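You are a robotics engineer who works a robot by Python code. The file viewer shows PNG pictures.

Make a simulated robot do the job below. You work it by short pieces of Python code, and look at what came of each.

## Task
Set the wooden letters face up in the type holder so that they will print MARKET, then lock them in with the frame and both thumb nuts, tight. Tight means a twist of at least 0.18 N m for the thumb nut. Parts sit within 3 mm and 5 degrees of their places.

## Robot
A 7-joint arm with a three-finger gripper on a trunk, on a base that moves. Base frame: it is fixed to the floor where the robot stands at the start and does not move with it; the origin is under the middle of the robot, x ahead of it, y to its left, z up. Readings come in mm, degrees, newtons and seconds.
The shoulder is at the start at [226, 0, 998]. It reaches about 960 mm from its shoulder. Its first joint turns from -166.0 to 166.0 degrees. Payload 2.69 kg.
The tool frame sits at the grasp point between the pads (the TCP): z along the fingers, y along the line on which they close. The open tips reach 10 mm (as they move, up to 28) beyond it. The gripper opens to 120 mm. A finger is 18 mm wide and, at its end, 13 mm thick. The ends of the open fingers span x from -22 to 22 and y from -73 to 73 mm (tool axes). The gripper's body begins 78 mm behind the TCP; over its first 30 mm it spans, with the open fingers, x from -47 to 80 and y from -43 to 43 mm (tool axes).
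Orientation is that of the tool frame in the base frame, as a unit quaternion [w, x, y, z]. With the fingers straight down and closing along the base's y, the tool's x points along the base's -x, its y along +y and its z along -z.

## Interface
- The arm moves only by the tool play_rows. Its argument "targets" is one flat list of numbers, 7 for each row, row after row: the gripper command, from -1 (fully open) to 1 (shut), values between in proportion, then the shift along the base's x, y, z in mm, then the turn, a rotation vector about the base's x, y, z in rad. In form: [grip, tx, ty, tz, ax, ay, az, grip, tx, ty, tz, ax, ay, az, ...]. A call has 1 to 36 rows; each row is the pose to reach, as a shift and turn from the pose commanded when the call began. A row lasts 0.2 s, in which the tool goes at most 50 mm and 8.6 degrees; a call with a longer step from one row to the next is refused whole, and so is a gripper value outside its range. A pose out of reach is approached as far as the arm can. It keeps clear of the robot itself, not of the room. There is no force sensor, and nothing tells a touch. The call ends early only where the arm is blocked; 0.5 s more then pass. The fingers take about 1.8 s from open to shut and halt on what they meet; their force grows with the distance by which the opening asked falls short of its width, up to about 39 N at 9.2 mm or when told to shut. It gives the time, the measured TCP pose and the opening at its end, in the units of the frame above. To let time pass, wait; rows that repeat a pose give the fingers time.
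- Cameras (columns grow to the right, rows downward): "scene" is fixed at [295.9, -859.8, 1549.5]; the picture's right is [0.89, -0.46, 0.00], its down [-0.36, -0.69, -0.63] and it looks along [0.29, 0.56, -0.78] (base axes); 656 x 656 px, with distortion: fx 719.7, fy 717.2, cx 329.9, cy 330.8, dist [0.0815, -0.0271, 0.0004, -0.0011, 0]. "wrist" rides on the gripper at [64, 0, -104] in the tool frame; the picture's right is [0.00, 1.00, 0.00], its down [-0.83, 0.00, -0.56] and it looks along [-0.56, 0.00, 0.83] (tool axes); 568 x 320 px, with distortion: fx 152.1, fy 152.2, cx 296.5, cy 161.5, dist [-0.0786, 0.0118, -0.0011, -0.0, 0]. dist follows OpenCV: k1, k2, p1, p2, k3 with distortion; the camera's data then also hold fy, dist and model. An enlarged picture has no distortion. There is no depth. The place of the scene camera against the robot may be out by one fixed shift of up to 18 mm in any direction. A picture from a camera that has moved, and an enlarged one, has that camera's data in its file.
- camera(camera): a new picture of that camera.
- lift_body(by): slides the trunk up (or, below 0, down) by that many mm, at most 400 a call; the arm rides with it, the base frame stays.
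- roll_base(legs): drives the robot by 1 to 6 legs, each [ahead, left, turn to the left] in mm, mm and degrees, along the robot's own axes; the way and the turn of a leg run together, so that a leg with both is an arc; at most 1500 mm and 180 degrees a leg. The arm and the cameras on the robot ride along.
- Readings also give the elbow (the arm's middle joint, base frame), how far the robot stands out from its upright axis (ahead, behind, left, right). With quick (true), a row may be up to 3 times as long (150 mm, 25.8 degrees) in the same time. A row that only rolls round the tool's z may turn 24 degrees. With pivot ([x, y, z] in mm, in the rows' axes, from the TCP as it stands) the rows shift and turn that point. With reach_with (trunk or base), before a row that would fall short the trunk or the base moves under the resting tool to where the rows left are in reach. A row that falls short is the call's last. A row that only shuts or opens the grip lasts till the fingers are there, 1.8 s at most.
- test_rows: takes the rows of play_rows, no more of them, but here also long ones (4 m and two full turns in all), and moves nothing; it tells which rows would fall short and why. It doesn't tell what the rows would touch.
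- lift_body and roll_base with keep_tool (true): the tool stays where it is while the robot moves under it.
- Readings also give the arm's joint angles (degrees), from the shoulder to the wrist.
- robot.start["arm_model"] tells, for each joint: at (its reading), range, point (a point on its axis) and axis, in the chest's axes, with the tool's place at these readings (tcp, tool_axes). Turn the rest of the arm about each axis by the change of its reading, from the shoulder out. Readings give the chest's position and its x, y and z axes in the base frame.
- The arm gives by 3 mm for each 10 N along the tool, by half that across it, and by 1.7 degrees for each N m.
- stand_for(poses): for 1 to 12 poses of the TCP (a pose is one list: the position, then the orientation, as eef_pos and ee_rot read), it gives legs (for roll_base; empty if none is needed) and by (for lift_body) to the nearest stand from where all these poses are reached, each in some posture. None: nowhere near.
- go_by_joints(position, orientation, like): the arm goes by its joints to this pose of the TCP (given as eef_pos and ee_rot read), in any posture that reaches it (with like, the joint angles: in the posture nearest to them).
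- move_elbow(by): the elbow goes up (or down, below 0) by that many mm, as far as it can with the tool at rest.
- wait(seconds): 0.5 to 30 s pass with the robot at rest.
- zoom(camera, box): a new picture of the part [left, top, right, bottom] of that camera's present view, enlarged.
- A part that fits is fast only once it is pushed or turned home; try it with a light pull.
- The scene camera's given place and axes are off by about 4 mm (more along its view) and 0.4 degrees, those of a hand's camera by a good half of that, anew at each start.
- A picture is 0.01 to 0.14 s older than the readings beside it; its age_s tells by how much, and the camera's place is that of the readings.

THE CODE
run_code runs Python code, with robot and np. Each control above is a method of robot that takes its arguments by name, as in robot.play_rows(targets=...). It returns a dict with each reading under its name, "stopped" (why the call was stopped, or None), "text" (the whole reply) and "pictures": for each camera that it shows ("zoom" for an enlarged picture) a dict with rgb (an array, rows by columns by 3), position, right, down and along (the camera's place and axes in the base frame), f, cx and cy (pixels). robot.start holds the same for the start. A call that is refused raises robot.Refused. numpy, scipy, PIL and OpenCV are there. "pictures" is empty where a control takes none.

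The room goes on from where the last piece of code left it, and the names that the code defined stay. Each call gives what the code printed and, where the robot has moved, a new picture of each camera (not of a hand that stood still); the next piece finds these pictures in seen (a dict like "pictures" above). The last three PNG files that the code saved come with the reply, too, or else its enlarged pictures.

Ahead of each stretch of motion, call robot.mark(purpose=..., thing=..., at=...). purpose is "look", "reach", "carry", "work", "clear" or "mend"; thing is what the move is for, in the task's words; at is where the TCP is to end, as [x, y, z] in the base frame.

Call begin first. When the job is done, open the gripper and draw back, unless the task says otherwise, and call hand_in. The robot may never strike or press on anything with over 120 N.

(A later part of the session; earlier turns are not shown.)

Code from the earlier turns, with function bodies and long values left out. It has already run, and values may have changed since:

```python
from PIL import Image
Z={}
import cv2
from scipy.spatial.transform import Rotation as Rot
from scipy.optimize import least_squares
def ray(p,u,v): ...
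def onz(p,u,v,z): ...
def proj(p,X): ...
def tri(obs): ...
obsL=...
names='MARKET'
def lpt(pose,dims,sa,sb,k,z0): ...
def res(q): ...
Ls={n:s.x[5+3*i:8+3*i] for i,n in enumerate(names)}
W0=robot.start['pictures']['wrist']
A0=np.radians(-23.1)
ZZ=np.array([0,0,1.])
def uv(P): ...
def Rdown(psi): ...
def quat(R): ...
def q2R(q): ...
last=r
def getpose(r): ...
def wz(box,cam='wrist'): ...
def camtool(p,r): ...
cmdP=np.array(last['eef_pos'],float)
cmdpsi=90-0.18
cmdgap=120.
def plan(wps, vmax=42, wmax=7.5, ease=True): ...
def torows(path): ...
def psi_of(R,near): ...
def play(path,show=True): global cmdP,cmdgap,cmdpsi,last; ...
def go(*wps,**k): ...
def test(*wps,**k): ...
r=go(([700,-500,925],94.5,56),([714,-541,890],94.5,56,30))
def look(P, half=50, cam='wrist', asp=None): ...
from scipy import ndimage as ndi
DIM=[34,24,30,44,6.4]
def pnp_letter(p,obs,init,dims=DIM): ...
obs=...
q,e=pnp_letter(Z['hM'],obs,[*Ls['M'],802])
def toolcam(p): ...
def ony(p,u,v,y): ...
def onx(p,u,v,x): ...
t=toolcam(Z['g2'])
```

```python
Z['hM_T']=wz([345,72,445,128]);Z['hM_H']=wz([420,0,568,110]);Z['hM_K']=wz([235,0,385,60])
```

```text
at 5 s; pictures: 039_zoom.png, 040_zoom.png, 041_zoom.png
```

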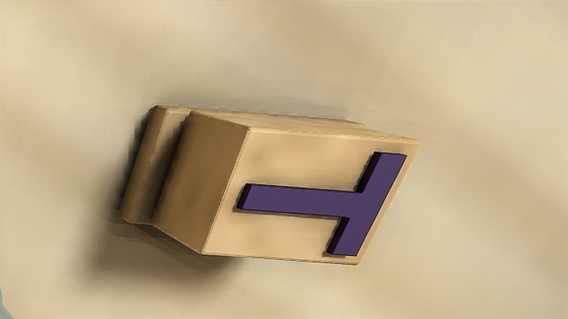

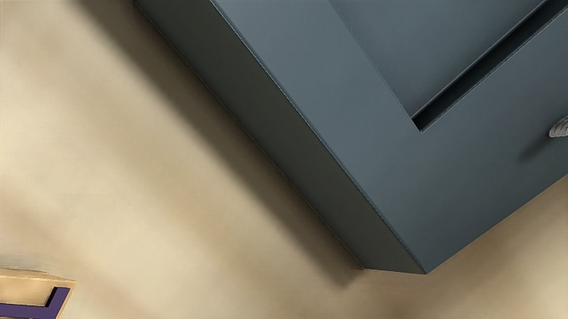

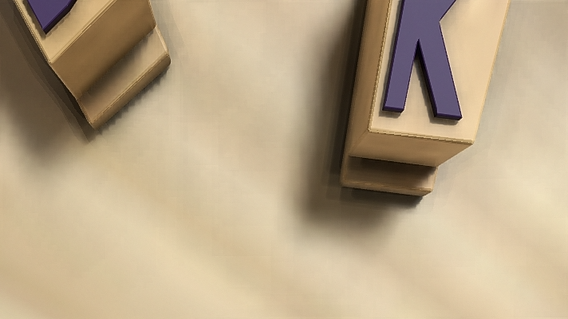

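```python
def hpt(h,hd,su,sv,k,z0):
    x,y,th,zt=h;a=np.array([np.cos(th),np.sin(th),0]);b=np.array([-np.sin(th),np.cos(th),0])
    w,l={'o':hd[:2],'b':hd[:2],'p':hd[2:4]}[k]
    return np.array([x,y,z0 if k=='b' else zt])+a*su*w/2+b*sv*l/2
MC=np.array([[0,-0.8308,-0.5565],[1,0,0],[0,-0.5565,0.8308]])
def corr(p,wc=None,sc=None,dp=None):
    d=dict(p);C=np.c_[p['right'],p['down'],p['along']];pos=np.array(p['position'],float)
    if abs(pos[2]-1549.5)<1:
        sc=SC if sc is None else sc
        pos=pos+sc[:3];C=Rot.from_rotvec(np.radians(sc[3:])).as_matrix()@C
    else:
        wc=WC if wc is None else wc
        Rt=C@MC.T;pos=pos+Rt@wc[:3];C=Rt@Rot.from_rotvec(np.radians(wc[3:])).as_matrix()@MC
        if dp is not None:pos=pos+dp[:3];C=Rot.from_rotvec(np.radians(dp[3:])).as_matrix()@C
    d['position']=pos;d['right'],d['down'],d['along']=C.T;return d
OB=[]
for n in names:OB+=[('s'+n,n,*o) for o in obsL[n]]
def add(pic,obj,l):OB.extend([(pic,obj,*o) for o in l])
add('holder','H',[(-1,1,'o',178,43),(1,1,'o',369,33),(1,-1,'o',450,602),(-1,-1,'o',221,618),(-1,-1,'b',222,643),(1,-1,'b',448,627),(-1,1,'p',228,154),(1,1,'p',342,148),(1,-1,'p',382,456),(-1,-1,'p',256,463)])
add('w1','H',[(-1,-1,'o',81,33),(1,-1,'o',130,141),(-1,1,'p',387,168),(1,1,'p',389,211),(-1,-1,'p',192,95),(1,-1,'p',210,150)])
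add('b_holder','H',[(-1,1,'o',500,205),(1,1,'o',464,307),(1,-1,'o',85,146),(-1,1,'p',410,190),(1,1,'p',397,255),(-1,-1,'p',181,79),(1,-1,'p',186,161)])
add('hM_H','H',[(1,1,'o',426,274),(1,1,'b',364,268),(1,1,'p',421,132)])
add('hM_T','T',[(1,1,'t',420,140),(1,-1,'t',358,264),(-1,-1,'t',202,254),(-1,1,'t',249,126),(-1,1,'h',168,107),(-1,1,'0',155,105),(-1,-1,'0',120,219)])
add('hM_K','K',[(1,1,'t',474,143),(1,-1,'t',368,130),(1,1,'h',431,194),(1,-1,'h',341,185)])
add('b_A','A',[(1,1,'t',205,226),(1,-1,'t',166,233),(-1,-1,'t',157,188),(-1,1,'t',196,181)])
add('b_M','K',[(-1,-1,'t',156,51),(-1,1,'t',196,49),(1,1,'t',229,117),(1,-1,'t',186,116)])
add('b_M','T',[(-1,1,'t',336,195),(1,1,'t',385,194),(1,-1,'t',400,227),(-1,-1,'t',350,227)])
add('hM','M',obs)
def BA(verbose=True):
    global WC,SC,HP,HD,DIMf,Z0,LP
    keys=sorted({tuple(Z[o[0]]['position']) for o in OB if Z[o[0]]['position'][2]<1500})
    def un(q):return q[:6],q[6:12],q[12:16],q[16:20],q[20:25],q[25],q[26:44].reshape(6,3),q[44:].reshape(-1,6)
    def f(q,det=False):
        wc,sc,h,hd,dm,z0,lp,dp=un(q);r=[];cache={}
        for pic,obj,sa,sb,k,u,v in OB:
            if pic not in cache:
                key=tuple(Z[pic]['position']);cache[pic]=corr(Z[pic],wc,sc,dp[keys.index(key)] if key in keys else None)
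            X=hpt(h,hd,sa,sb,k,z0) if obj=='H' else lpt(lp[names.index(obj)],dm,sa,sb,k,z0)
            r+=list((proj(cache[pic],X)[0]-[u,v])/1.2)
        if det:return np.array(r).reshape(-1,2)*1.2
        return np.r_[r,wc[:3]/1.5,wc[3:]/0.2,sc[:3]/10,sc[3:]/0.3,(dp/[.4,.4,.4,.1,.1,.1]).ravel()]
    q0=np.r_[np.zeros(12),563,-388,A0,820,80,272,46,148,DIM,802,np.concatenate([Ls[n] for n in names]),np.zeros(6*len(keys))]
    s=least_squares(f,q0,loss='soft_l1',f_scale=2,x_scale='jac')
    WC,SC,HP,HD,DIMf,Z0,LP,dp=un(s.x);LP={n:LP[i] for i,n in enumerate(names)}
    sd=np.sqrt(np.diag(np.linalg.inv(s.jac.T@s.jac)))
    print('WC',WC,sd[:6],'\nSC',SC,'\nholder',HP,np.degrees(HP[2]),sd[12:16],HD,'\ndims',DIMf,'z0',Z0,sd[25],'\ndp',dp)
    for n in names:print(n,LP[n][:2],np.degrees(LP[n][2]))
    R_=f(s.x,True);print('rms',R_.std(),[(OB[i][:5],R_[i]) for i in range(len(OB)) if np.abs(R_[i]).max()>3])
BA()
```

```text
WC [ 0.15 -0.1  -0.03 -0.03  0.22 -0.15] [1.48 1.49 1.48 0.08 0.15 0.11] 
SC [ 4.86 14.96 -1.59  0.18  0.17  0.32] 
holder [ 559.08 -376.24   -0.4   829.87] -22.710259694453185 [1.66 1.57 0.   1.62] [ 79.3  268.48  45.13 145.7 ] 
dims [33.35 23.43 29.28 43.48  6.33] z0 811.8354287676175 1.6385628895053326 
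dp [[ 0.04  0.02  0.13 -0.03  0.02 -0.  ]
 [ 0.1   0.01 -0.05  0.01 -0.02  0.11]
 [-0.15 -0.05 -0.08  0.03  0.05 -0.06]]
M [ 708.3  -526.83] -85.35174993840202
A [ 757.08 -207.91] 16.451197909164268
R [ 593.62 -584.2 ] 36.18981933100263
K [ 600.92 -504.72] 0.09364161075240438
E [ 501.71 -556.37] -0.4419344839298879
T [ 674.17 -432.24] 91.3523523961955
rms 1.0728457810097964 [(('hM_T', 'T', -1, -1, '0'), array([-1.21, -3.32])), (('b_A', 'A', 1, -1, 't'), array([ 4.75, -0.62])), (('b_M', 'K', 1, -1, 't'), array([3.3 , 0.39]))]
at 5 s; pictures: none, as the robot has not moved
```

```python
print(last['text'])
def campose(p=None):
    if p is None:p=robot.camera(camera='wrist')['pictures']['wrist']
    C=np.c_[p['right'],p['down'],p['along']];Rt=C@MC.T
    return p['position']-Rt@np.array([64,0,-104.]),Rt
def meas():
    P1,R1=getpose(last);P2,R2=campose()
    print(' read',P1,'cam',P2,'psi',round(psi_of(R1,cmdpsi),2),round(psi_of(R2,cmdpsi),2),'tilt',np.degrees(R1[:2,2]),np.degrees(R2[:2,2]))
    return (P1+P2)/2,(psi_of(R1,cmdpsi)+psi_of(R2,cmdpsi))/2
P,ps=meas()
cmdP=P.copy();cmdpsi=ps   # rebase my bookkeeping on the measured pose
tM=np.r_[LP['M'][:2],Z0+40]
go((tM+[0,0,20],94.65,52,25),(tM,94.65,50,15))
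P,ps=meas()
Z['gM']=wz([226,115,366,194]);Z['gM_s']=look(tM-[0,0,20],45,'scene')
```

```text
t: 4.7
eef_pos: [713.9, -538.6, 890.3]
ee_rot: [-0.001, -0.042, 0.999, 0.0]
finger_gap: 56.2
joint angles: [-5.7, 108.0, 90.1, 87.4, 71.9, 90.8, 93.5]
elbow: [632.5, -188.2, 1108.8]
joints allow a turn about the tool's z of: [80.0, -270.0]
trunk travel left (down, up): [-575.0, 38.0]
robot x, y, heading: [56.3, -188.4, -0.1]
stands out: [702.0, 306.0, 306.0, 401.0]
chest position: [184.2, -187.0, 1000.6]
chest axes: [[1.0, 0.0032, 0.0001], [-0.0032, 1.0, -0.0002], [-0.0001, 0.0002, 1.0]]
 read [ 713.9 -538.6  890.3] cam [ 713.88 -537.15  890.7 ] psi 94.81 95.2 tilt [-0.11 -0.  ] [-0.19  0.13]
n 3 stop None P [ 708.7 -529.6  852.7] err [ 0.4  -2.77  0.86] psi 94.24 / 94.65 tilt [-0.11 -0.12] gap 49.9 J [-7.5, 105.5, 92.2, 91.7, 74.6, 87.4, 92.2] chest z 1000.6
 read [ 708.7 -529.6  852.7] cam [ 707.97 -530.34  852.58] psi 94.24 94.55 tilt [-0.11 -0.12] [-0.01 -0.01]
at 6 s; pictures: scene, wrist, 045_zoom.png, 047_zoom.png
```

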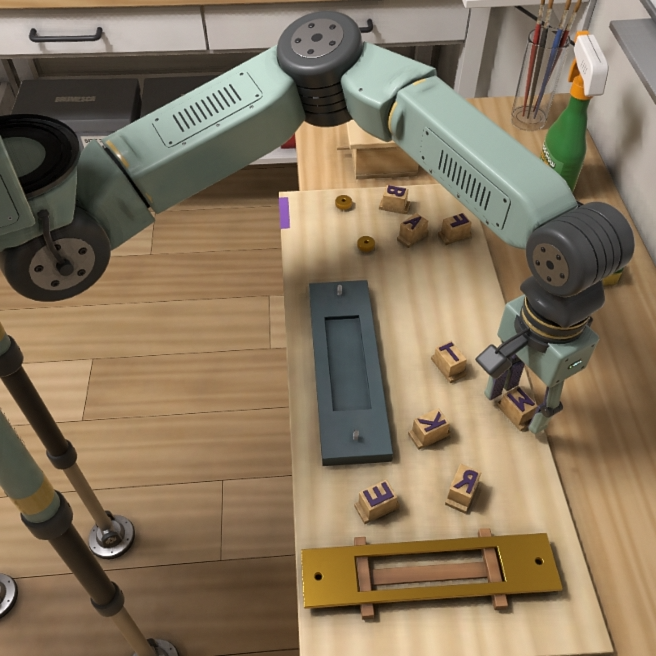

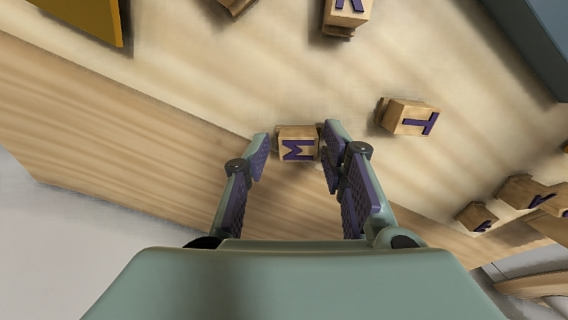

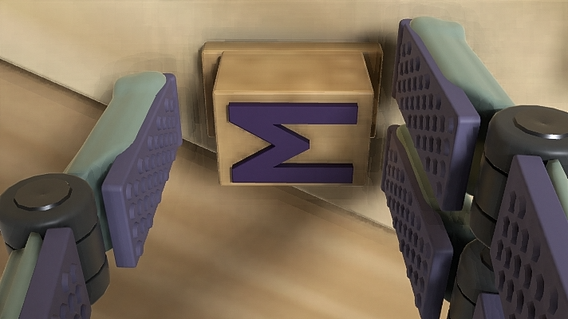

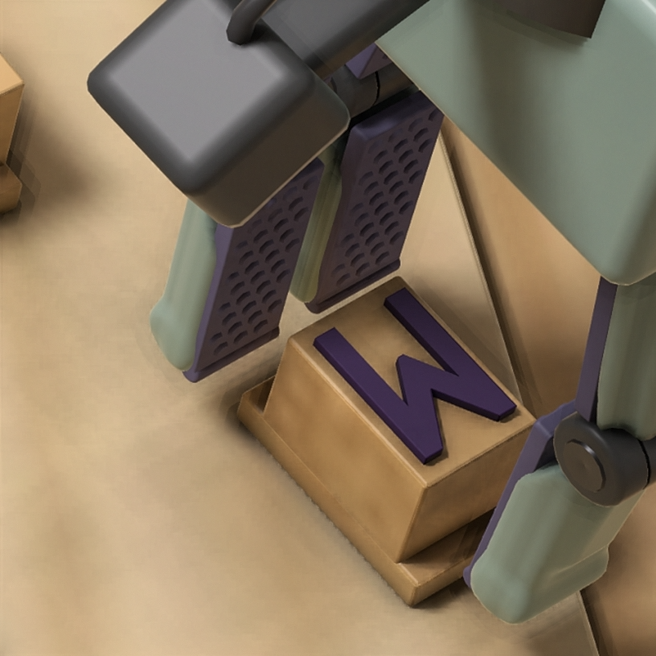

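```python
def frame2(x,y,th,z):
    T=np.eye(4);T[:2,:2]=[[np.cos(th),-np.sin(th)],[np.sin(th),np.cos(th)]];T[:3,3]=[x,y,z];return T
def tf(T,X):return np.asarray(X)@T[:3,:3].T+T[:3,3]
def lboxes(d):
    L,W_,Hh,F,h=d;return [(np.array([-L/2,-W_/2,0]),np.array([L/2,W_/2,Hh])),(np.array([-F/2,-W_/2,0]),np.array([F/2,W_/2,h]))]
def lsegs(d):
    L,W_,Hh,F,h=d;S=[]
    for s in(-1,1):
        S+=[([-L/2,s*W_/2,Hh],[L/2,s*W_/2,Hh]),([s*L/2,-W_/2,Hh],[s*L/2,W_/2,Hh]),([-F/2,s*W_/2,0],[F/2,s*W_/2,0]),([s*F/2,-W_/2,0],[s*F/2,W_/2,0]),([s*F/2,-W_/2,h],[s*F/2,W_/2,h])]
        for t in(-1,1):S+=[([s*L/2,t*W_/2,h],[s*L/2,t*W_/2,Hh]),([s*F/2,t*W_/2,0],[s*F/2,t*W_/2,h]),([s*L/2,t*W_/2,h],[s*F/2,t*W_/2,h])]
    return np.array(S,float)
def hidden(o,X,T,boxes,eps=0.15):
    Ti=np.linalg.inv(T);o=tf(Ti,o);X=tf(Ti,X);d=X-o;hid=np.zeros(len(X),bool)
    for lo,hi in boxes:
        with np.errstate(all='ignore'):
            a=(lo+eps-o)/d;b=(hi-eps-o)/d
        t0=np.minimum(a,b).max(1);t1=np.maximum(a,b).min(1);hid|=(t0<t1)&(t0<1)&(t1>0)
    return hid
def samp(S,step=1.0,trim=1.2):
    I=[];F=[]
    for i,(a,b) in enumerate(S):
        l=np.linalg.norm(b-a);n=max(2,int((l-2*trim)/step));f=np.linspace(trim/l,1-trim/l,n);I+=[i]*n;F+=list(f)
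    return np.array(I),np.array(F)
def spts(S,I,F):return S[I,0]+(S[I,1]-S[I,0])*F[:,None]
def overlay(p,items,name,scale=2,pts=None):
    im=cv2.resize(p['rgb'],None,fx=scale,fy=scale,interpolation=cv2.INTER_CUBIC)
    for X,col in items:
        X=X[(X-p['position'])@p['along']>1]
        for u,v in proj(p,X):
            if abs(u)<5000 and abs(v)<5000:cv2.circle(im,(int(round(((u+.5)*scale-.5)*16)),int(round(((v+.5)*scale-.5)*16))),12,col,-1,cv2.LINE_AA,4)
    Image.fromarray(im).save(name)
def lvis(p,T,d,occ=()):
    S=lsegs(d);I,F=samp(S);X=tf(T,spts(S,I,F));h=hidden(p['position'],X,T,lboxes(d))
    for T2,b in occ:h|=hidden(p['position'],X,T2,b)
    return X[~h]
def edges(p,X,X2,rng,mask=None):
    # nearest strong edge along the normal of each projected sample
    im=ndi.gaussian_filter(p['rgb'].astype(float),(0.8,0.8,0));im=np.log(im+12)
    a=proj(p,X);t=proj(p,X2)-a;t/=np.linalg.norm(t,axis=1)[:,None]+1e-9;n=np.c_[-t[:,1],t[:,0]]
    s=np.arange(-rng-1,rng+1.01,.25);prof=0
    for k in(-2,-1,0,1,2):
        Q=a[:,None]+n[:,None]*s[None,:,None]+k*t[:,None]
        prof=prof+np.stack([ndi.map_coordinates(im[...,c],[Q[...,1],Q[...,0]],order=1,mode='nearest') for c in range(3)],-1)/5
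    g=np.linalg.norm(np.gradient(ndi.gaussian_filter1d(prof,1.5,axis=1),axis=1),axis=2)*4
    if mask is not None:
        Q=a[:,None]+n[:,None]*s[None,:,None];g=g*(ndi.map_coordinates(mask.astype(float),[Q[...,1],Q[...,0]],order=0,mode='nearest')<.5)
    j=np.argmax(g*np.exp(-.5*(s/rng)**2),1);gs=g[np.arange(len(j)),j]
    hh,ww=im.shape[:2]
    ok=(j>2)&(j<len(s)-3)&(gs>0.03)&(a[:,0]>3)&(a[:,0]<ww-4)&(a[:,1]>3)&(a[:,1]<hh-4)
    return a+n*s[j][:,None],n,ok
def notwood(p):
    im=ndi.gaussian_filter(p['rgb'].astype(float),(0.7,0.7,0));r_,g_,b_=im.transpose(2,0,1)
    purple=(b_>g_*1.15)&(r_>g_*1.0);green=(g_>r_*1.06)&(g_>b_*1.02)
    return ndi.binary_dilation(purple|green,iterations=2)
def fitletter(p,q,d,occ=(),free=(0,1,2,3),rngs=(8,5,3,2),name=None,Tf=frame2):
    q=np.array(q,float);free=list(free);S=lsegs(d);I,F=samp(S);Xl=spts(S,I,F);Xl2=spts(S,I,F+.01);m=notwood(p)
    for rng in rngs:
        T=Tf(*q);X=tf(T,Xl);h=hidden(p['position'],X,T,lboxes(d))
        for T2,b in occ:h|=hidden(p['position'],X,T2,b)
        e,n,ok=edges(p,X,tf(T,Xl2),rng,m);ok&=~h
        def f(w):
            qq=q.copy();qq[free]=w;return ((proj(p,tf(Tf(*qq),Xl[ok]))-e[ok])*n[ok]).sum(1)
        s=least_squares(f,q[free],loss='cauchy',f_scale=max(.7,rng/4),x_scale='jac');q[free]=s.x
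    if name:overlay(p,[(lvis(p,Tf(*q),d,occ),(0,255,255))],name)
    return q,(int(ok.sum()),round(float(np.median(np.abs(s.fun))),2))
D=list(DIMf)
for k in('hM','gM'):
    p=corr(Z[k]);q=[*LP['M'],Z0]
    if k=='gM':
        q,_=pnp_letter(p,[(1,-1,'t',213,92),(-1,-1,'t',375,91),(-1,1,'t',364,186),(1,1,'t',220,185),(1,-1,'0',204,41),(-1,-1,'0',381,39)],q,D);print('manual',q)
    q,e=fitletter(p,q,D,name=k+'.png');print(k,q,np.degrees(q[2]),e)
```

```text
hM [ 708.14 -527.07   -1.49  813.06] -85.36641350040138 (242, 0.24)
manual [ 707.33 -528.71   -1.49  813.03]
gM [ 707.45 -528.87   -1.49  812.68] -85.52852033631335 (238, 0.29)
at 6 s; pictures: hM.png, gM.png
```

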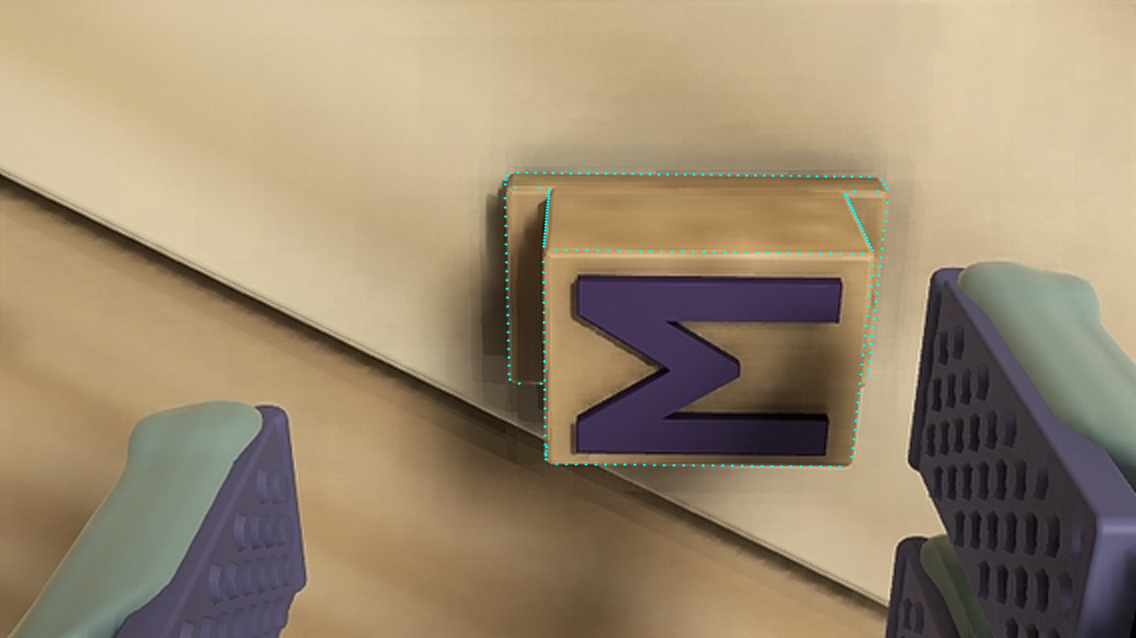

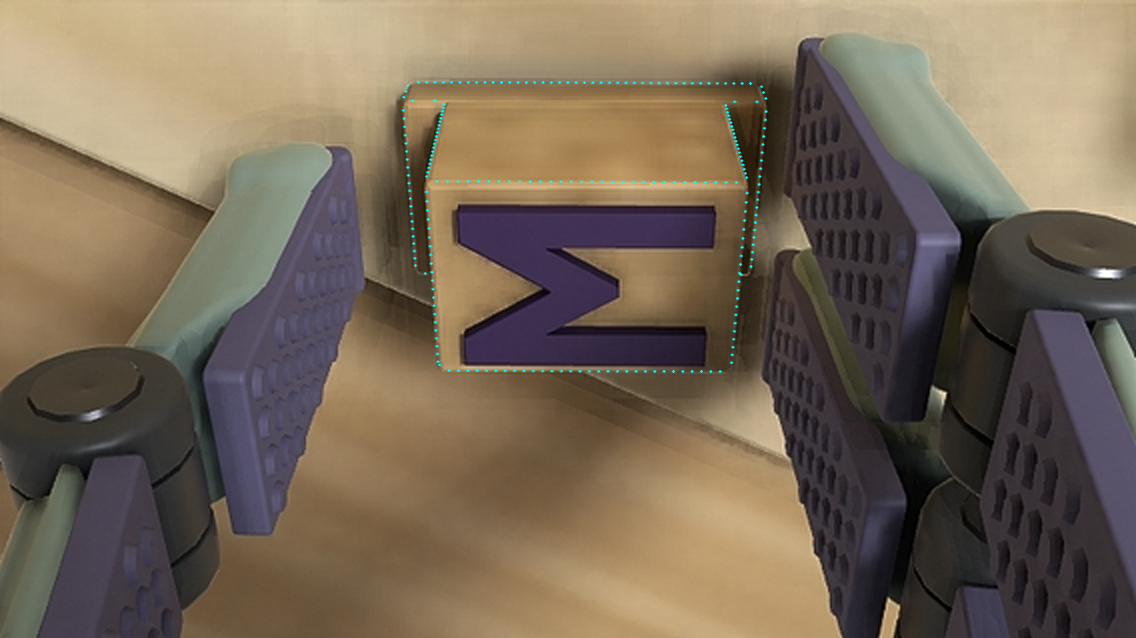

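```python
r=go((cmdP+[-0.3,1.2,-0.5],cmdpsi,36));r=go((cmdP,cmdpsi,29.5))
# bookkeeping: back to the long-run commanded pose
cmdP=np.array([708.2,-528.4,851.8]);cmdpsi=94.3
def ptool(p):
    t=toolcam(p);t['position']=t['position']+WC[:3];C=Rot.from_rotvec(np.radians(WC[3:])).as_matrix()@MC
    t['right'],t['down'],t['along']=C.T;return t
FLIP=np.diag([-1,1,-1,1.])
def tooldown(p):
    # picture in a frame that rides with the tool: origin TCP, z up, y = tool y, x = -tool x
    t=ptool(p)
    for k in('position','right','down','along'):t[k]=FLIP[:3,:3]@t[k]
    return t
def held(name='held.png',q0=(0,0,-np.pi/2,-40)):
    p=wz([240,115,354,179]);q,e=fitletter(tooldown(p),q0,D,name=name,rngs=(12,8,5,3,2));print('held',q[:2],round(np.degrees(q[2]),2),round(q[3],2),e);return q,p
q,_=held()
```

```text
n 1 stop None P [ 710.3 -529.8  851.2] err [ 2.3  -4.17 -0.14] psi 94.24 / 94.65 tilt [-0.11 -0.12] gap 35.5 J [-7.6, 105.4, 92.2, 91.8, 74.6, 87.4, 92.3] chest z 1000.6
n 1 stop None P [ 707.5 -528.9  850.9] err [-0.5  -3.27 -0.44] psi 94.24 / 94.65 tilt [-0.11 -0.12] gap 34.1 J [-7.7, 105.4, 92.2, 92.1, 74.6, 87.3, 92.2] chest z 1000.6
held [-0.24 -0.34] -90.18 -38.88 (217, 0.47)
at 8 s; pictures: scene, wrist, held.png
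```

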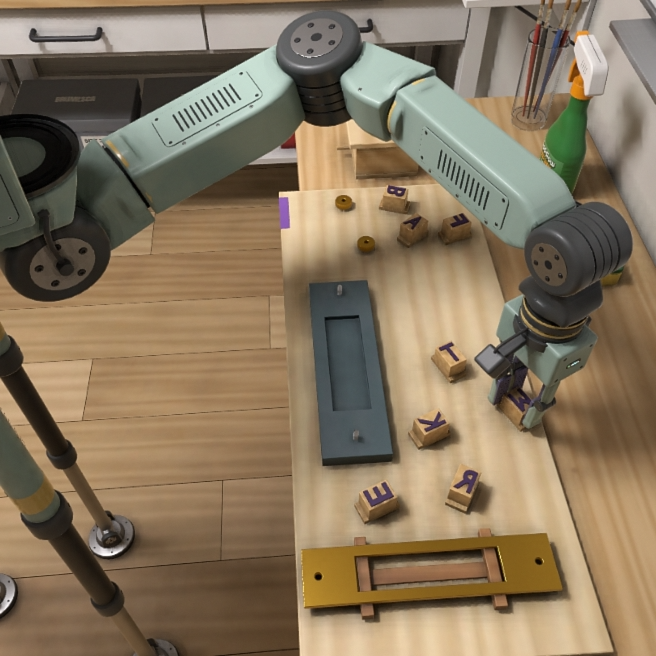

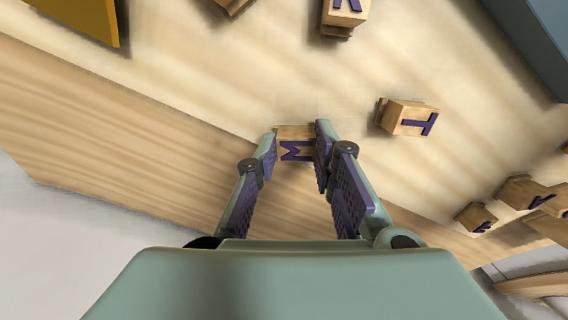

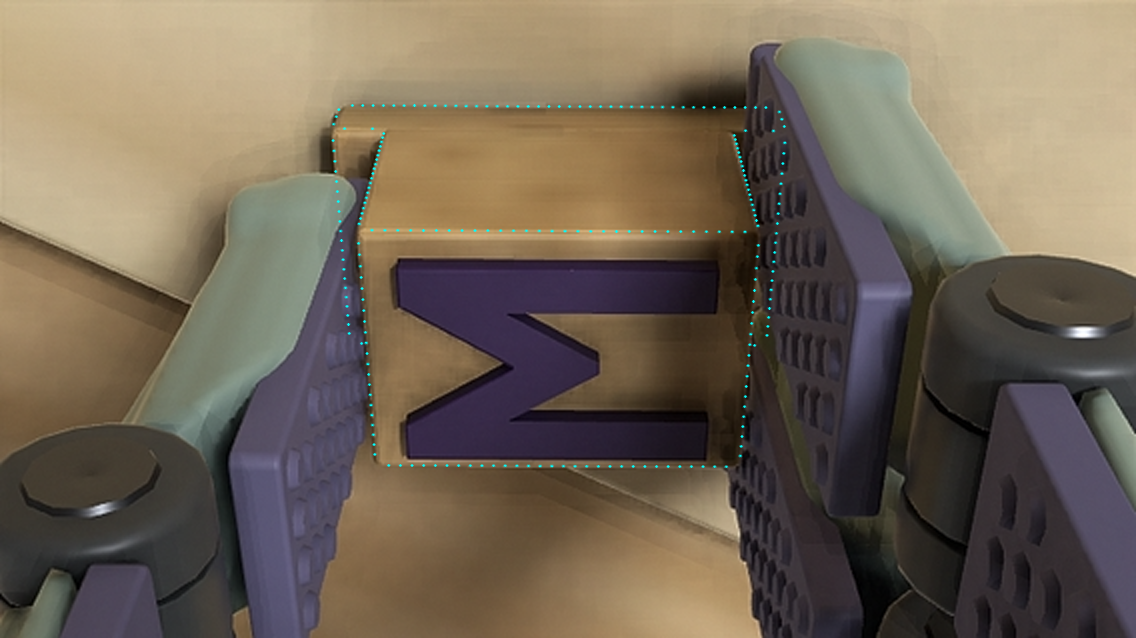

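```python
cmdP=np.array([708.2,-528.9,851.2]);cmdpsi=94.25
TH=HP[2];U=np.array([np.cos(TH),np.sin(TH),0]);V=np.array([-np.sin(TH),np.cos(TH),0]);HC=np.r_[HP[:2],0];PSI=np.degrees(TH)+180
def hp(u,v,z):return HC+U*u+V*v+ZZ*z
robot.mark(purpose='carry',thing='wooden letter M',at=list(hp(0,-60,864)))
go((cmdP+[0,0,25],cmdpsi,29.5,25),(cmdP+[-25,15,52],cmdpsi+10,29.5),(hp(20,-62,903),PSI-6,29.5),(hp(0,-58,880),PSI,29.5,22))
meas()
q,_=held(q0=q)
Z['pM']=wz([216,85,376,175]);Z['pM2']=wz([176,50,416,185])
Image.fromarray(cv2.resize(Z['pM']['rgb'],None,fx=2,fy=2,interpolation=cv2.INTER_CUBIC)).save('a.png')
Z['pM_s']=look(hp(0,-58,835),45,'scene');Image.fromarray(Z['pM_s']['rgb']).save('b.png')
```

```text
n 11 stop None P [ 537.5 -430.1  881.1] err [ 0.81 -0.35  1.1 ] psi 157.57 / 157.29 tilt [0.25 0.03] gap 34.1 J [-24.9, 109.5, 77.9, 129.8, 67.6, 86.7, 6.3] chest z 998.4
 read [ 537.5 -430.1  881.1] cam [ 537.04 -429.88  881.44] psi 157.57 157.88 tilt [0.25 0.03] [0.25 0.12]
held [-0.17 -0.37] -90.06 -38.81 (204, 0.47)
at 10 s; pictures: scene, wrist, held.png, a.png, b.png
```

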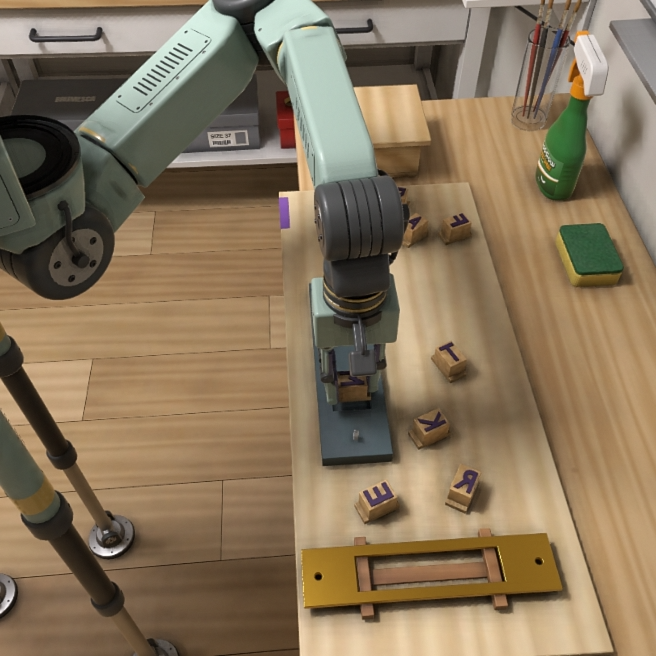

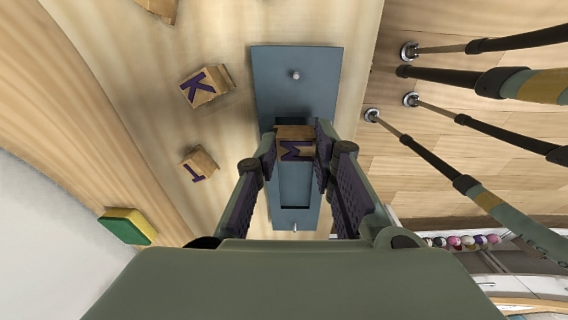

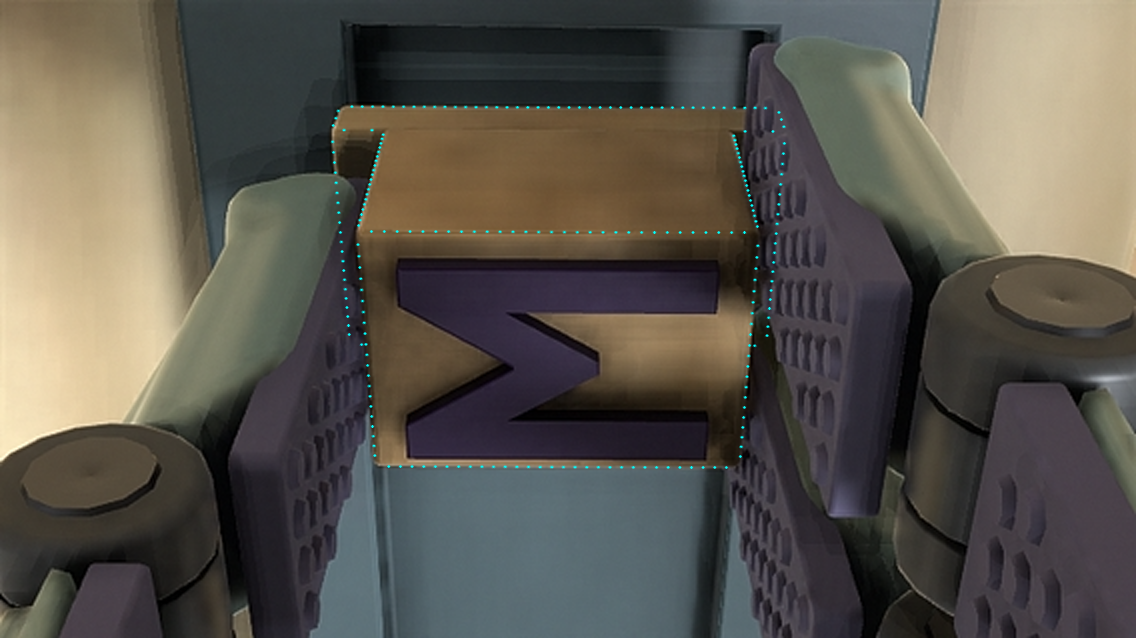

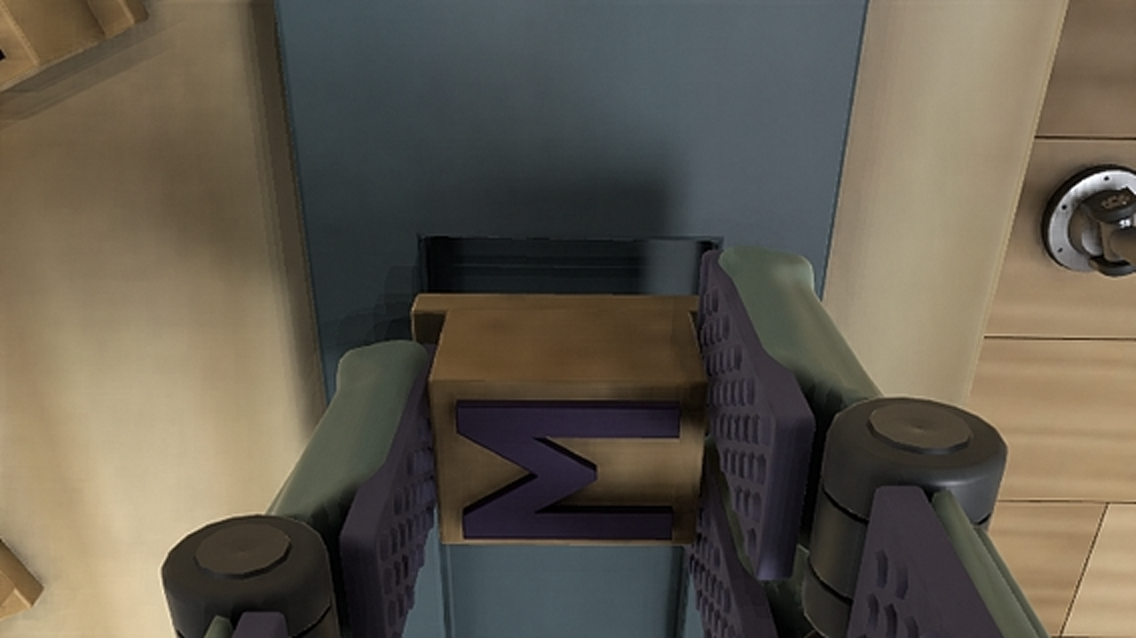

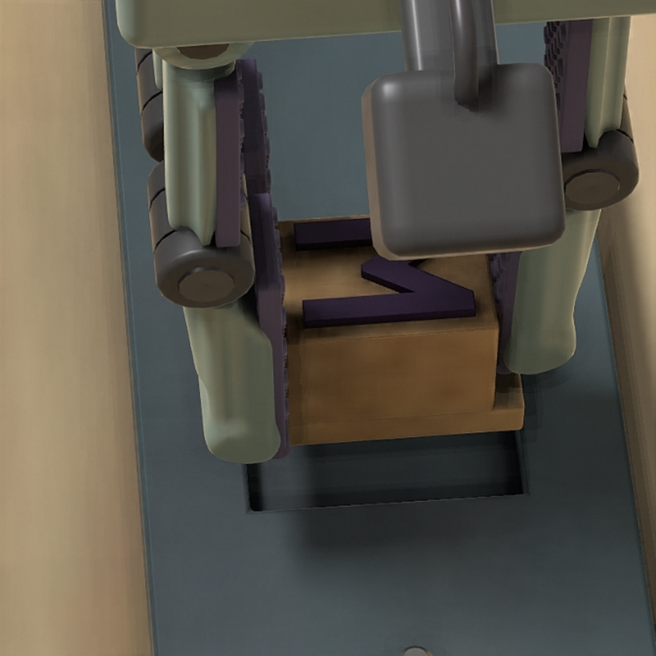

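```python
Z['pM_n']=wz([226,38,366,117]);Z['pM_f']=wz([249,187,343,240]);Z['pM_e']=wz([249,100,343,153])
def up(p,name,s=2,gain=1):Image.fromarray(np.clip(cv2.resize(p['rgb'],None,fx=s,fy=s,interpolation=cv2.INTER_CUBIC).astype(float)*gain,0,255).astype(np.uint8)).save(name)
up(Z['pM_n'],'a.png',gain=1.3);up(Z['pM_f'],'b.png',gain=1.3);up(Z['pM_e'],'c.png',gain=2)
```

```text
at 10 s; pictures: a.png, b.png, c.png
```

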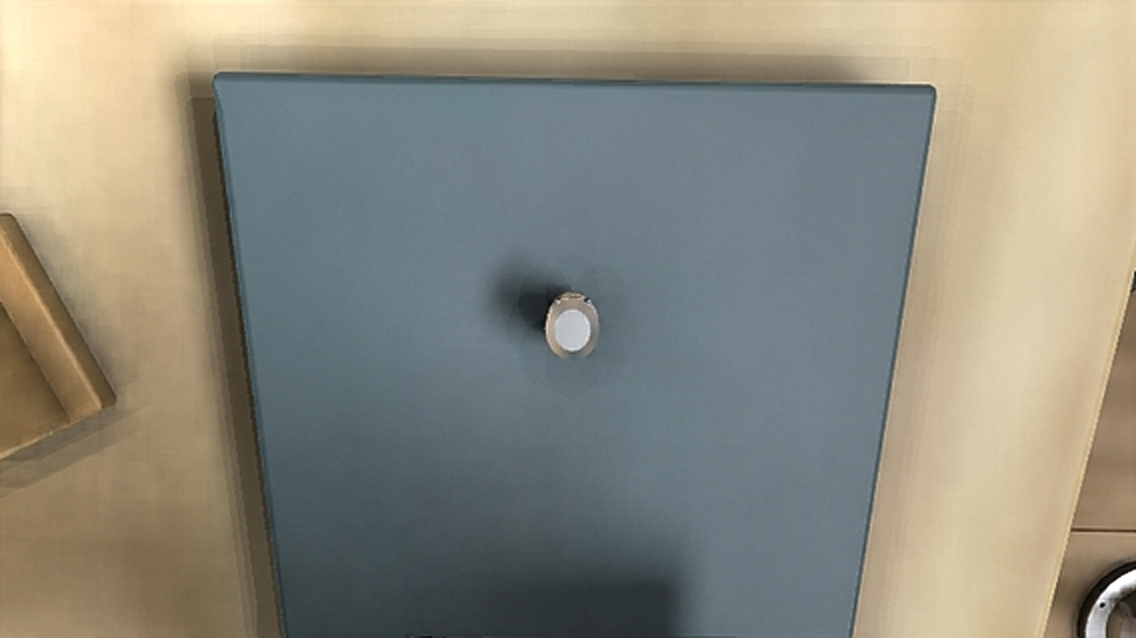

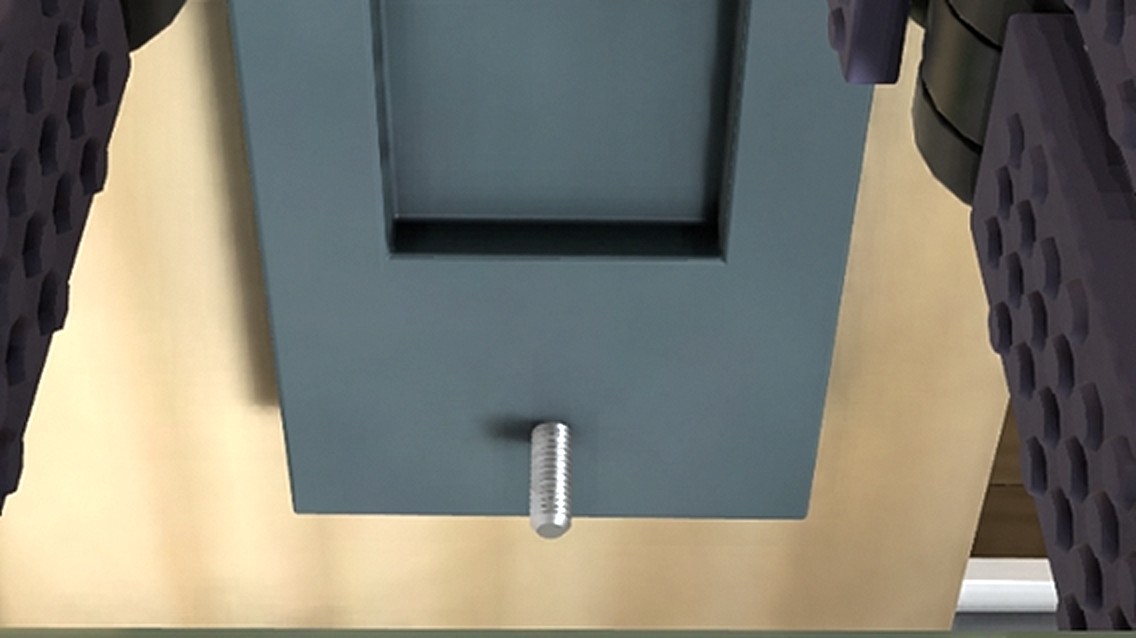

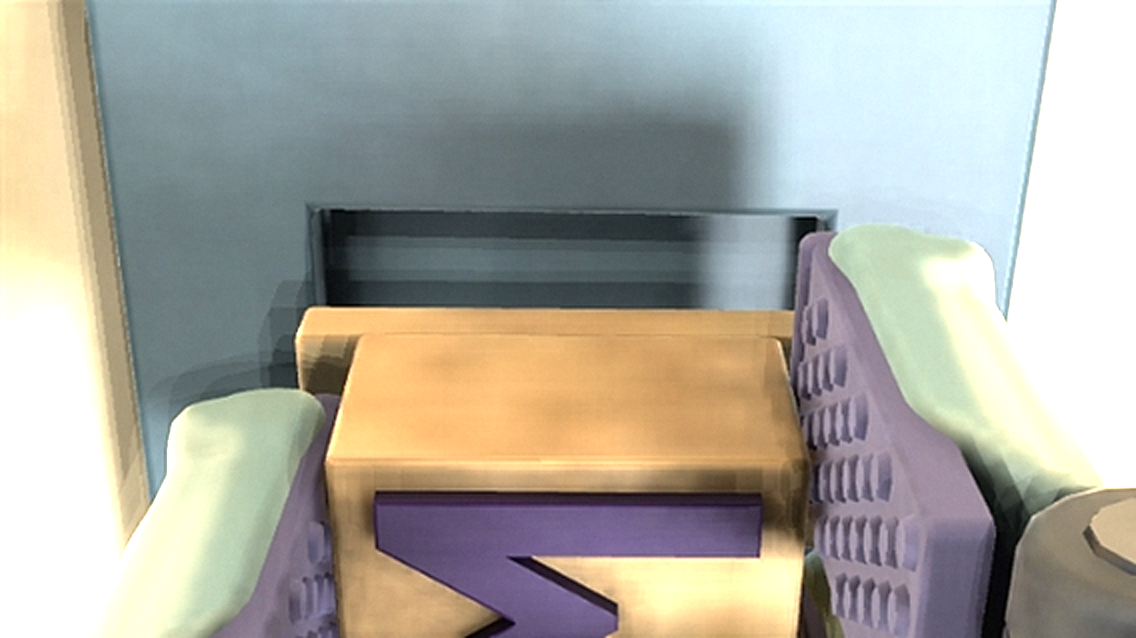

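```python
h2=lambda l:[(a,b,k,(u-.5)/2,(v-.5)/2) for a,b,k,u,v in l]
add('pM_n','H',h2([(1,-1,'o',213,72),(-1,-1,'o',937,85)]))
add('pM_f','H',h2([(1,1,'o',294,513),(-1,1,'o',806,519),(1,1,'p',389,257),(-1,1,'p',724,261)]))
add('pM_e','H',h2([(1,-1,'p',314,207),(-1,-1,'p',830,214)]))
import inspect
def BA(verbose=True):
    global WC,SC,HP,HD,DIMf,Z0,LP
    keys=sorted({tuple(Z[o[0]]['position']) for o in OB if Z[o[0]]['position'][2]<1500})
    def un(q):return q[:6],q[6:12],q[12:16],q[16:20],q[20:25],q[25],q[26:44].reshape(6,3),q[44:].reshape(-1,6)
    def f(q,det=False):
        wc,sc,h,hd,dm,z0,lp,dp=un(q);r=[];cache={}
        for pic,obj,sa,sb,k,u,v in OB:
            if pic not in cache:
                key=tuple(Z[pic]['position']);cache[pic]=corr(Z[pic],wc,sc,dp[keys.index(key)] if key in keys else None)
            X=hpt(h,hd,sa,sb,k,z0) if obj=='H' else lpt(lp[names.index(obj)],dm,sa,sb,k,z0)
            r+=list((proj(cache[pic],X)[0]-[u,v])/1.2)
        if det:return np.array(r).reshape(-1,2)*1.2
        return np.r_[r,wc[:3]/1.5,(wc[1]-0.3)/.2,wc[3:]/0.2,sc[:3]/10,sc[3:]/0.3,(dp/[.8,.8,.8,.15,.15,.15]).ravel()]
    q0=np.r_[np.zeros(12),563,-388,A0,820,80,272,46,148,DIM,802,np.concatenate([Ls[n] for n in names]),np.zeros(6*len(keys))]
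    s=least_squares(f,q0,loss='soft_l1',f_scale=2,x_scale='jac')
    WC,SC,HP,HD,DIMf,Z0,LP,dp=un(s.x);LP={n:LP[i] for i,n in enumerate(names)}
    sd=np.sqrt(np.diag(np.linalg.inv(s.jac.T@s.jac)))
    print('WC',WC,sd[:6],'\nSC',SC,'\nholder',HP,np.degrees(HP[2]),sd[12:16],HD,sd[16:20],'\ndims',DIMf,'z0',Z0,sd[25],'\ndp',dp)
    for n in names:print(n,LP[n][:2],np.degrees(LP[n][2]))
    R_=f(s.x,True);print('rms',R_.std(),[(OB[i][:5],R_[i]) for i in range(len(OB)) if np.abs(R_[i]).max()>3])
add('gM','M',[(1,-1,'t',213,91),(-1,-1,'t',374,91),(-1,1,'t',365,186),(1,1,'t',220,185),(1,-1,'0',204,41),(-1,-1,'0',381,41)])
BA()
```

```text
WC [-0.39  0.29 -0.03 -0.03  0.14 -0.08] [0.87 0.2  1.48 0.09 0.12 0.12] 
SC [ 4.4  14.9  -1.17  0.19  0.17  0.21] 
holder [ 559.65 -376.42   -0.4   829.9 ] -22.83366318849114 [0.91 0.64 0.   1.66] [ 79.31 268.69  45.13 145.81] [0.33 0.76 0.25 0.45] 
dims [33.36 23.45 29.29 43.51  6.33] z0 811.8853031617103 1.6865359489881777 
dp [[ 0.16  0.11  0.44 -0.05  0.04 -0.01]
 [ 0.    0.17  0.05  0.05  0.    0.06]
 [ 0.09 -0.25 -0.01 -0.03  0.01  0.08]
 [ 0.19  0.8  -0.52  0.04 -0.01  0.03]
 [-0.48 -0.95  0.03  0.03  0.11 -0.12]]
M [ 708.61 -527.41] -85.47596794441327
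A [ 758.08 -208.39] 16.33670744538872
R [ 593.76 -584.59] 36.07163952456917
K [ 601.23 -505.08] -0.02032354155021408
E [ 501.86 -556.56] -0.5577833993191654
T [ 674.66 -432.7 ] 91.23436272576186
rms 1.0327702818873281 [(('hM_T', 'T', -1, -1, '0'), array([-1.22, -3.34])), (('b_A', 'A', 1, -1, 't'), array([ 4.65, -0.55])), (('b_M', 'K', 1, -1, 't'), array([3.31, 0.27]))]
at 10 s; pictures: none, as the robot has not moved
```

```python
SCL=1.008
D=list(DIMf*SCL);HW,HL,PW,PL=HD*SCL;print(D,HW,HL,PW,PL)
def T6(q):
    T=np.eye(4);T[:3,:3]=Rot.from_euler('xy',q[4:6],degrees=True).as_matrix()@Rot.from_euler('z',q[2]).as_matrix();T[:3,3]=[q[0],q[1],q[3]];return T
def rect(w,l,z=0):
    c=np.array([[w/2,l/2,z],[-w/2,l/2,z],[-w/2,-l/2,z],[w/2,-l/2,z]]);return np.array([[c[i],c[(i+1)%4]] for i in range(4)])
def colat(p,Q):
    im=ndi.gaussian_filter(p['rgb'].astype(float),(.8,.8,0));return np.stack([ndi.map_coordinates(im[...,c],[Q[:,1],Q[:,0]],order=1,mode='nearest') for c in range(3)],-1)
isblue=lambda c:(c[:,2]>c[:,0]*1.12)&(c[:,1]>c[:,0]*1.06)&(c[:,2]>c[:,1]*0.99)
iswood=lambda c:(c[:,0]>c[:,2]*1.15)&(c[:,0]>c[:,1]*1.03)
def fitholder(pics,q,name=None,rngs=(20,12,6,3,2),dims=False,inner=isblue):
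    global HW,HL
    q=np.array(q,float)
    for rng in rngs:
        S=rect(HW,HL);I,F=samp(S,1.5,2);Xl=spts(S,I,F);Xl2=spts(S,I,F+.001);E=[]
        T=T6(q)
        for p in pics:
            X=tf(T,Xl);e,n,ok=edges(p,X,tf(T,Xl2),rng)
            ok&=((X-p['position'])@p['along']>20)
            c1,c2=colat(p,e+4*n),colat(p,e-4*n);ok&=(inner(c1)&iswood(c2))|(inner(c2)&iswood(c1));E.append((e,n,ok))
        def f(w):
            X=tf(T6(w),Xl*([1,w[6]/HL,1] if dims else 1))
            return np.concatenate([((proj(p,X[ok])-e[ok])*n[ok]).sum(1) for p,(e,n,ok) in zip(pics,E)]+[w[4:6]/.3])
        s=least_squares(f,np.r_[q,HL] if dims else q,loss='cauchy',f_scale=max(.7,rng/3),x_scale='jac');q=s.x[:6]
        if dims:HL=s.x[6]
    print('holder fit',q,[np.bincount(I[ok],minlength=4) for e,n,ok in E],round(float(np.median(np.abs(s.fun))),2),HL)
    return q
def hq_guess():
    # holder in the hand-down frame from the commanded pose
    Tt=frame2(cmdP[0],cmdP[1],np.radians(cmdpsi-90),cmdP[2]);Th=np.linalg.inv(Tt)@frame2(*HP)
    return np.array([Th[0,3],Th[1,3],np.arctan2(Th[1,0],Th[0,0]),Th[2,3],0,0])
pics=[tooldown(Z[k]) for k in('pM_n','pM_f','pM_e')]
hq=fitholder(pics,hq_guess(),dims=True);print(hq_guess())
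q,ph=held(q0=q)
def rel(hq,q):
    T=np.linalg.inv(T6(hq))@frame2(*q);return np.array([T[0,3],T[1,3],T[2,3],np.degrees(np.arctan2(T[1,0],T[0,0]))])
print('letter in holder (u,v,z,yaw)',rel(hq,q))
def rpts(w,l,z=0,step=1.5):S=rect(w,l,z);return spts(S,*samp(S,step,0))
for p,n in zip(pics,'abc'):overlay(p,[(tf(T6(hq),rpts(HW,HL)),(255,0,0)),(tf(T6(hq),rpts(PW,PL)),(255,255,0)),(tf(T6(hq),rpts(PW,PL,-6.3)),(0,255,0))],n+'.png')
```

```text
[np.float64(33.63078207320825), np.float64(23.63337901744832), np.float64(29.52703650085541), np.float64(43.85992704931555), np.float64(6.384296100713805)] 79.94709412980858 270.8410985513333 45.490434476189286 146.97568931459847
holder fit [ 58.38  -1.17  -1.58 -52.94   0.21   0.34] [array([ 0, 39, 50, 40]), array([46, 63,  0, 70]), array([ 0, 18,  0, 28])] 0.13 270.6401187925374
[ 58.05  -0.59  -1.57 -50.1    0.     0.  ]
held [ 1.09 -0.09] -90.18 -39.95 (208, 0.48)
letter in holder (u,v,z,yaw) [ -0.36 -57.38  12.65   0.59]
at 10 s; pictures: a.png, b.png, c.png
```

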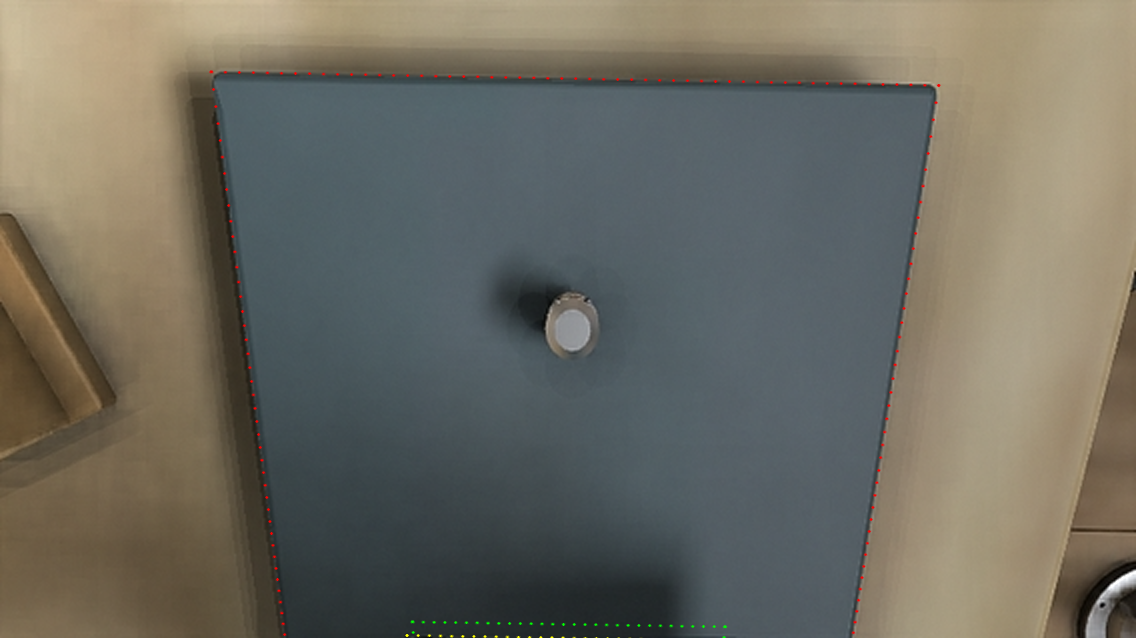

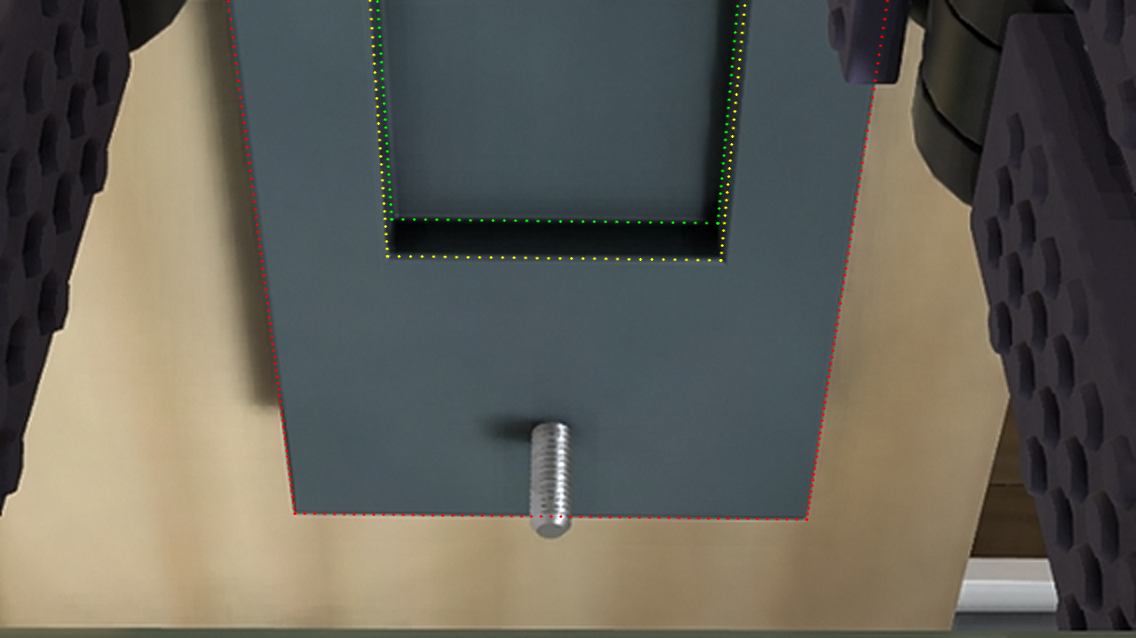

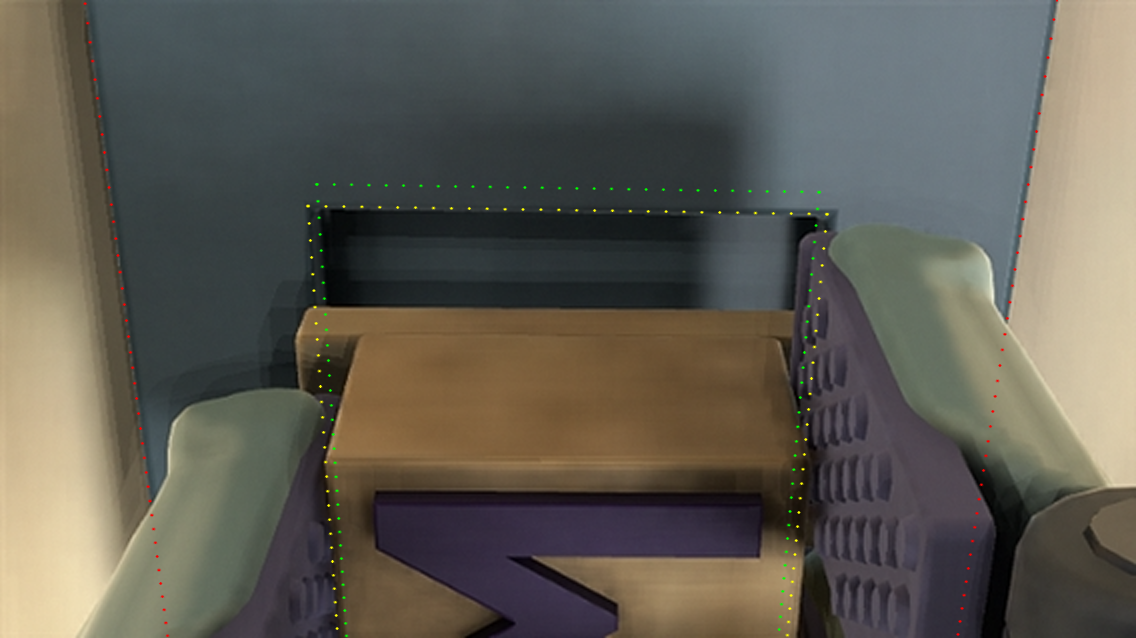

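```python
TH=HP[2];U=np.array([np.cos(TH),np.sin(TH),0]);V=np.array([-np.sin(TH),np.cos(TH),0]);HC=np.r_[HP[:2],0]
cur=rel(hq,q)
def lw(cur,P0,ps0,u,v,z,gap,vm=8):
    d=np.array([u,v,z])-cur[:3];return (P0+U*d[0]+V*d[1]+ZZ*d[2],ps0-cur[3],gap,vm)
P0,ps0=cmdP.copy(),cmdpsi
def rowsof(*w):return [np.r_[x[0],x[1],x[2]] for x in w]
play(rowsof(*[lw(cur,P0,ps0,*a,29.5) for a in[(0,-58.5,4),(0,-59,0),(0,-59.5,-4),(0,-60.9,-5.6),(0,-60.9,-6.3)]]))
def survey(q0,tag=None):
    global pics
    pics=[tooldown(wz(b)) for b in([216,0,376,90],[216,60,376,150],[240,177,352,240])]
    hq=fitholder(pics,hq_guess()+HOFF)
    q,ph=held(q0=q0);c=rel(hq,q);print('letter in holder (u,v,z,yaw)',c)
    return hq,q,c
HOFF=hq-np.array([58.05,-0.59,-1.57,-50.1,0,0]);HOFF[2]=0
hq,q,cur=survey(q)
up(look(hp(0,-60,835),30,'scene'),'b.png',1,1.4)
```

```text
n 5 stop None P [ 537.  -431.5  862.4] err [1.35 1.63 1.35] psi 157.0 / 156.7 tilt [0.03 0.16] gap 34.1 J [-24.2, 108.5, 80.5, 130.6, 70.0, 85.2, 6.0] chest z 998.4
holder fit [ 60.25  -0.89  -1.57 -34.94  -0.04   0.5 ] [array([ 0, 19, 50, 19]), array([ 0, 39,  0, 50]), array([ 0, 77,  0, 85])] 0.09 270.6401187925374
held [ 1.26 -0.07] -89.94 -40.32 (193, 0.45)
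letter in holder (u,v,z,yaw) [ -0.66 -58.94  -5.9    0.22]
at 11 s; pictures: scene, wrist, held.png, b.png
```

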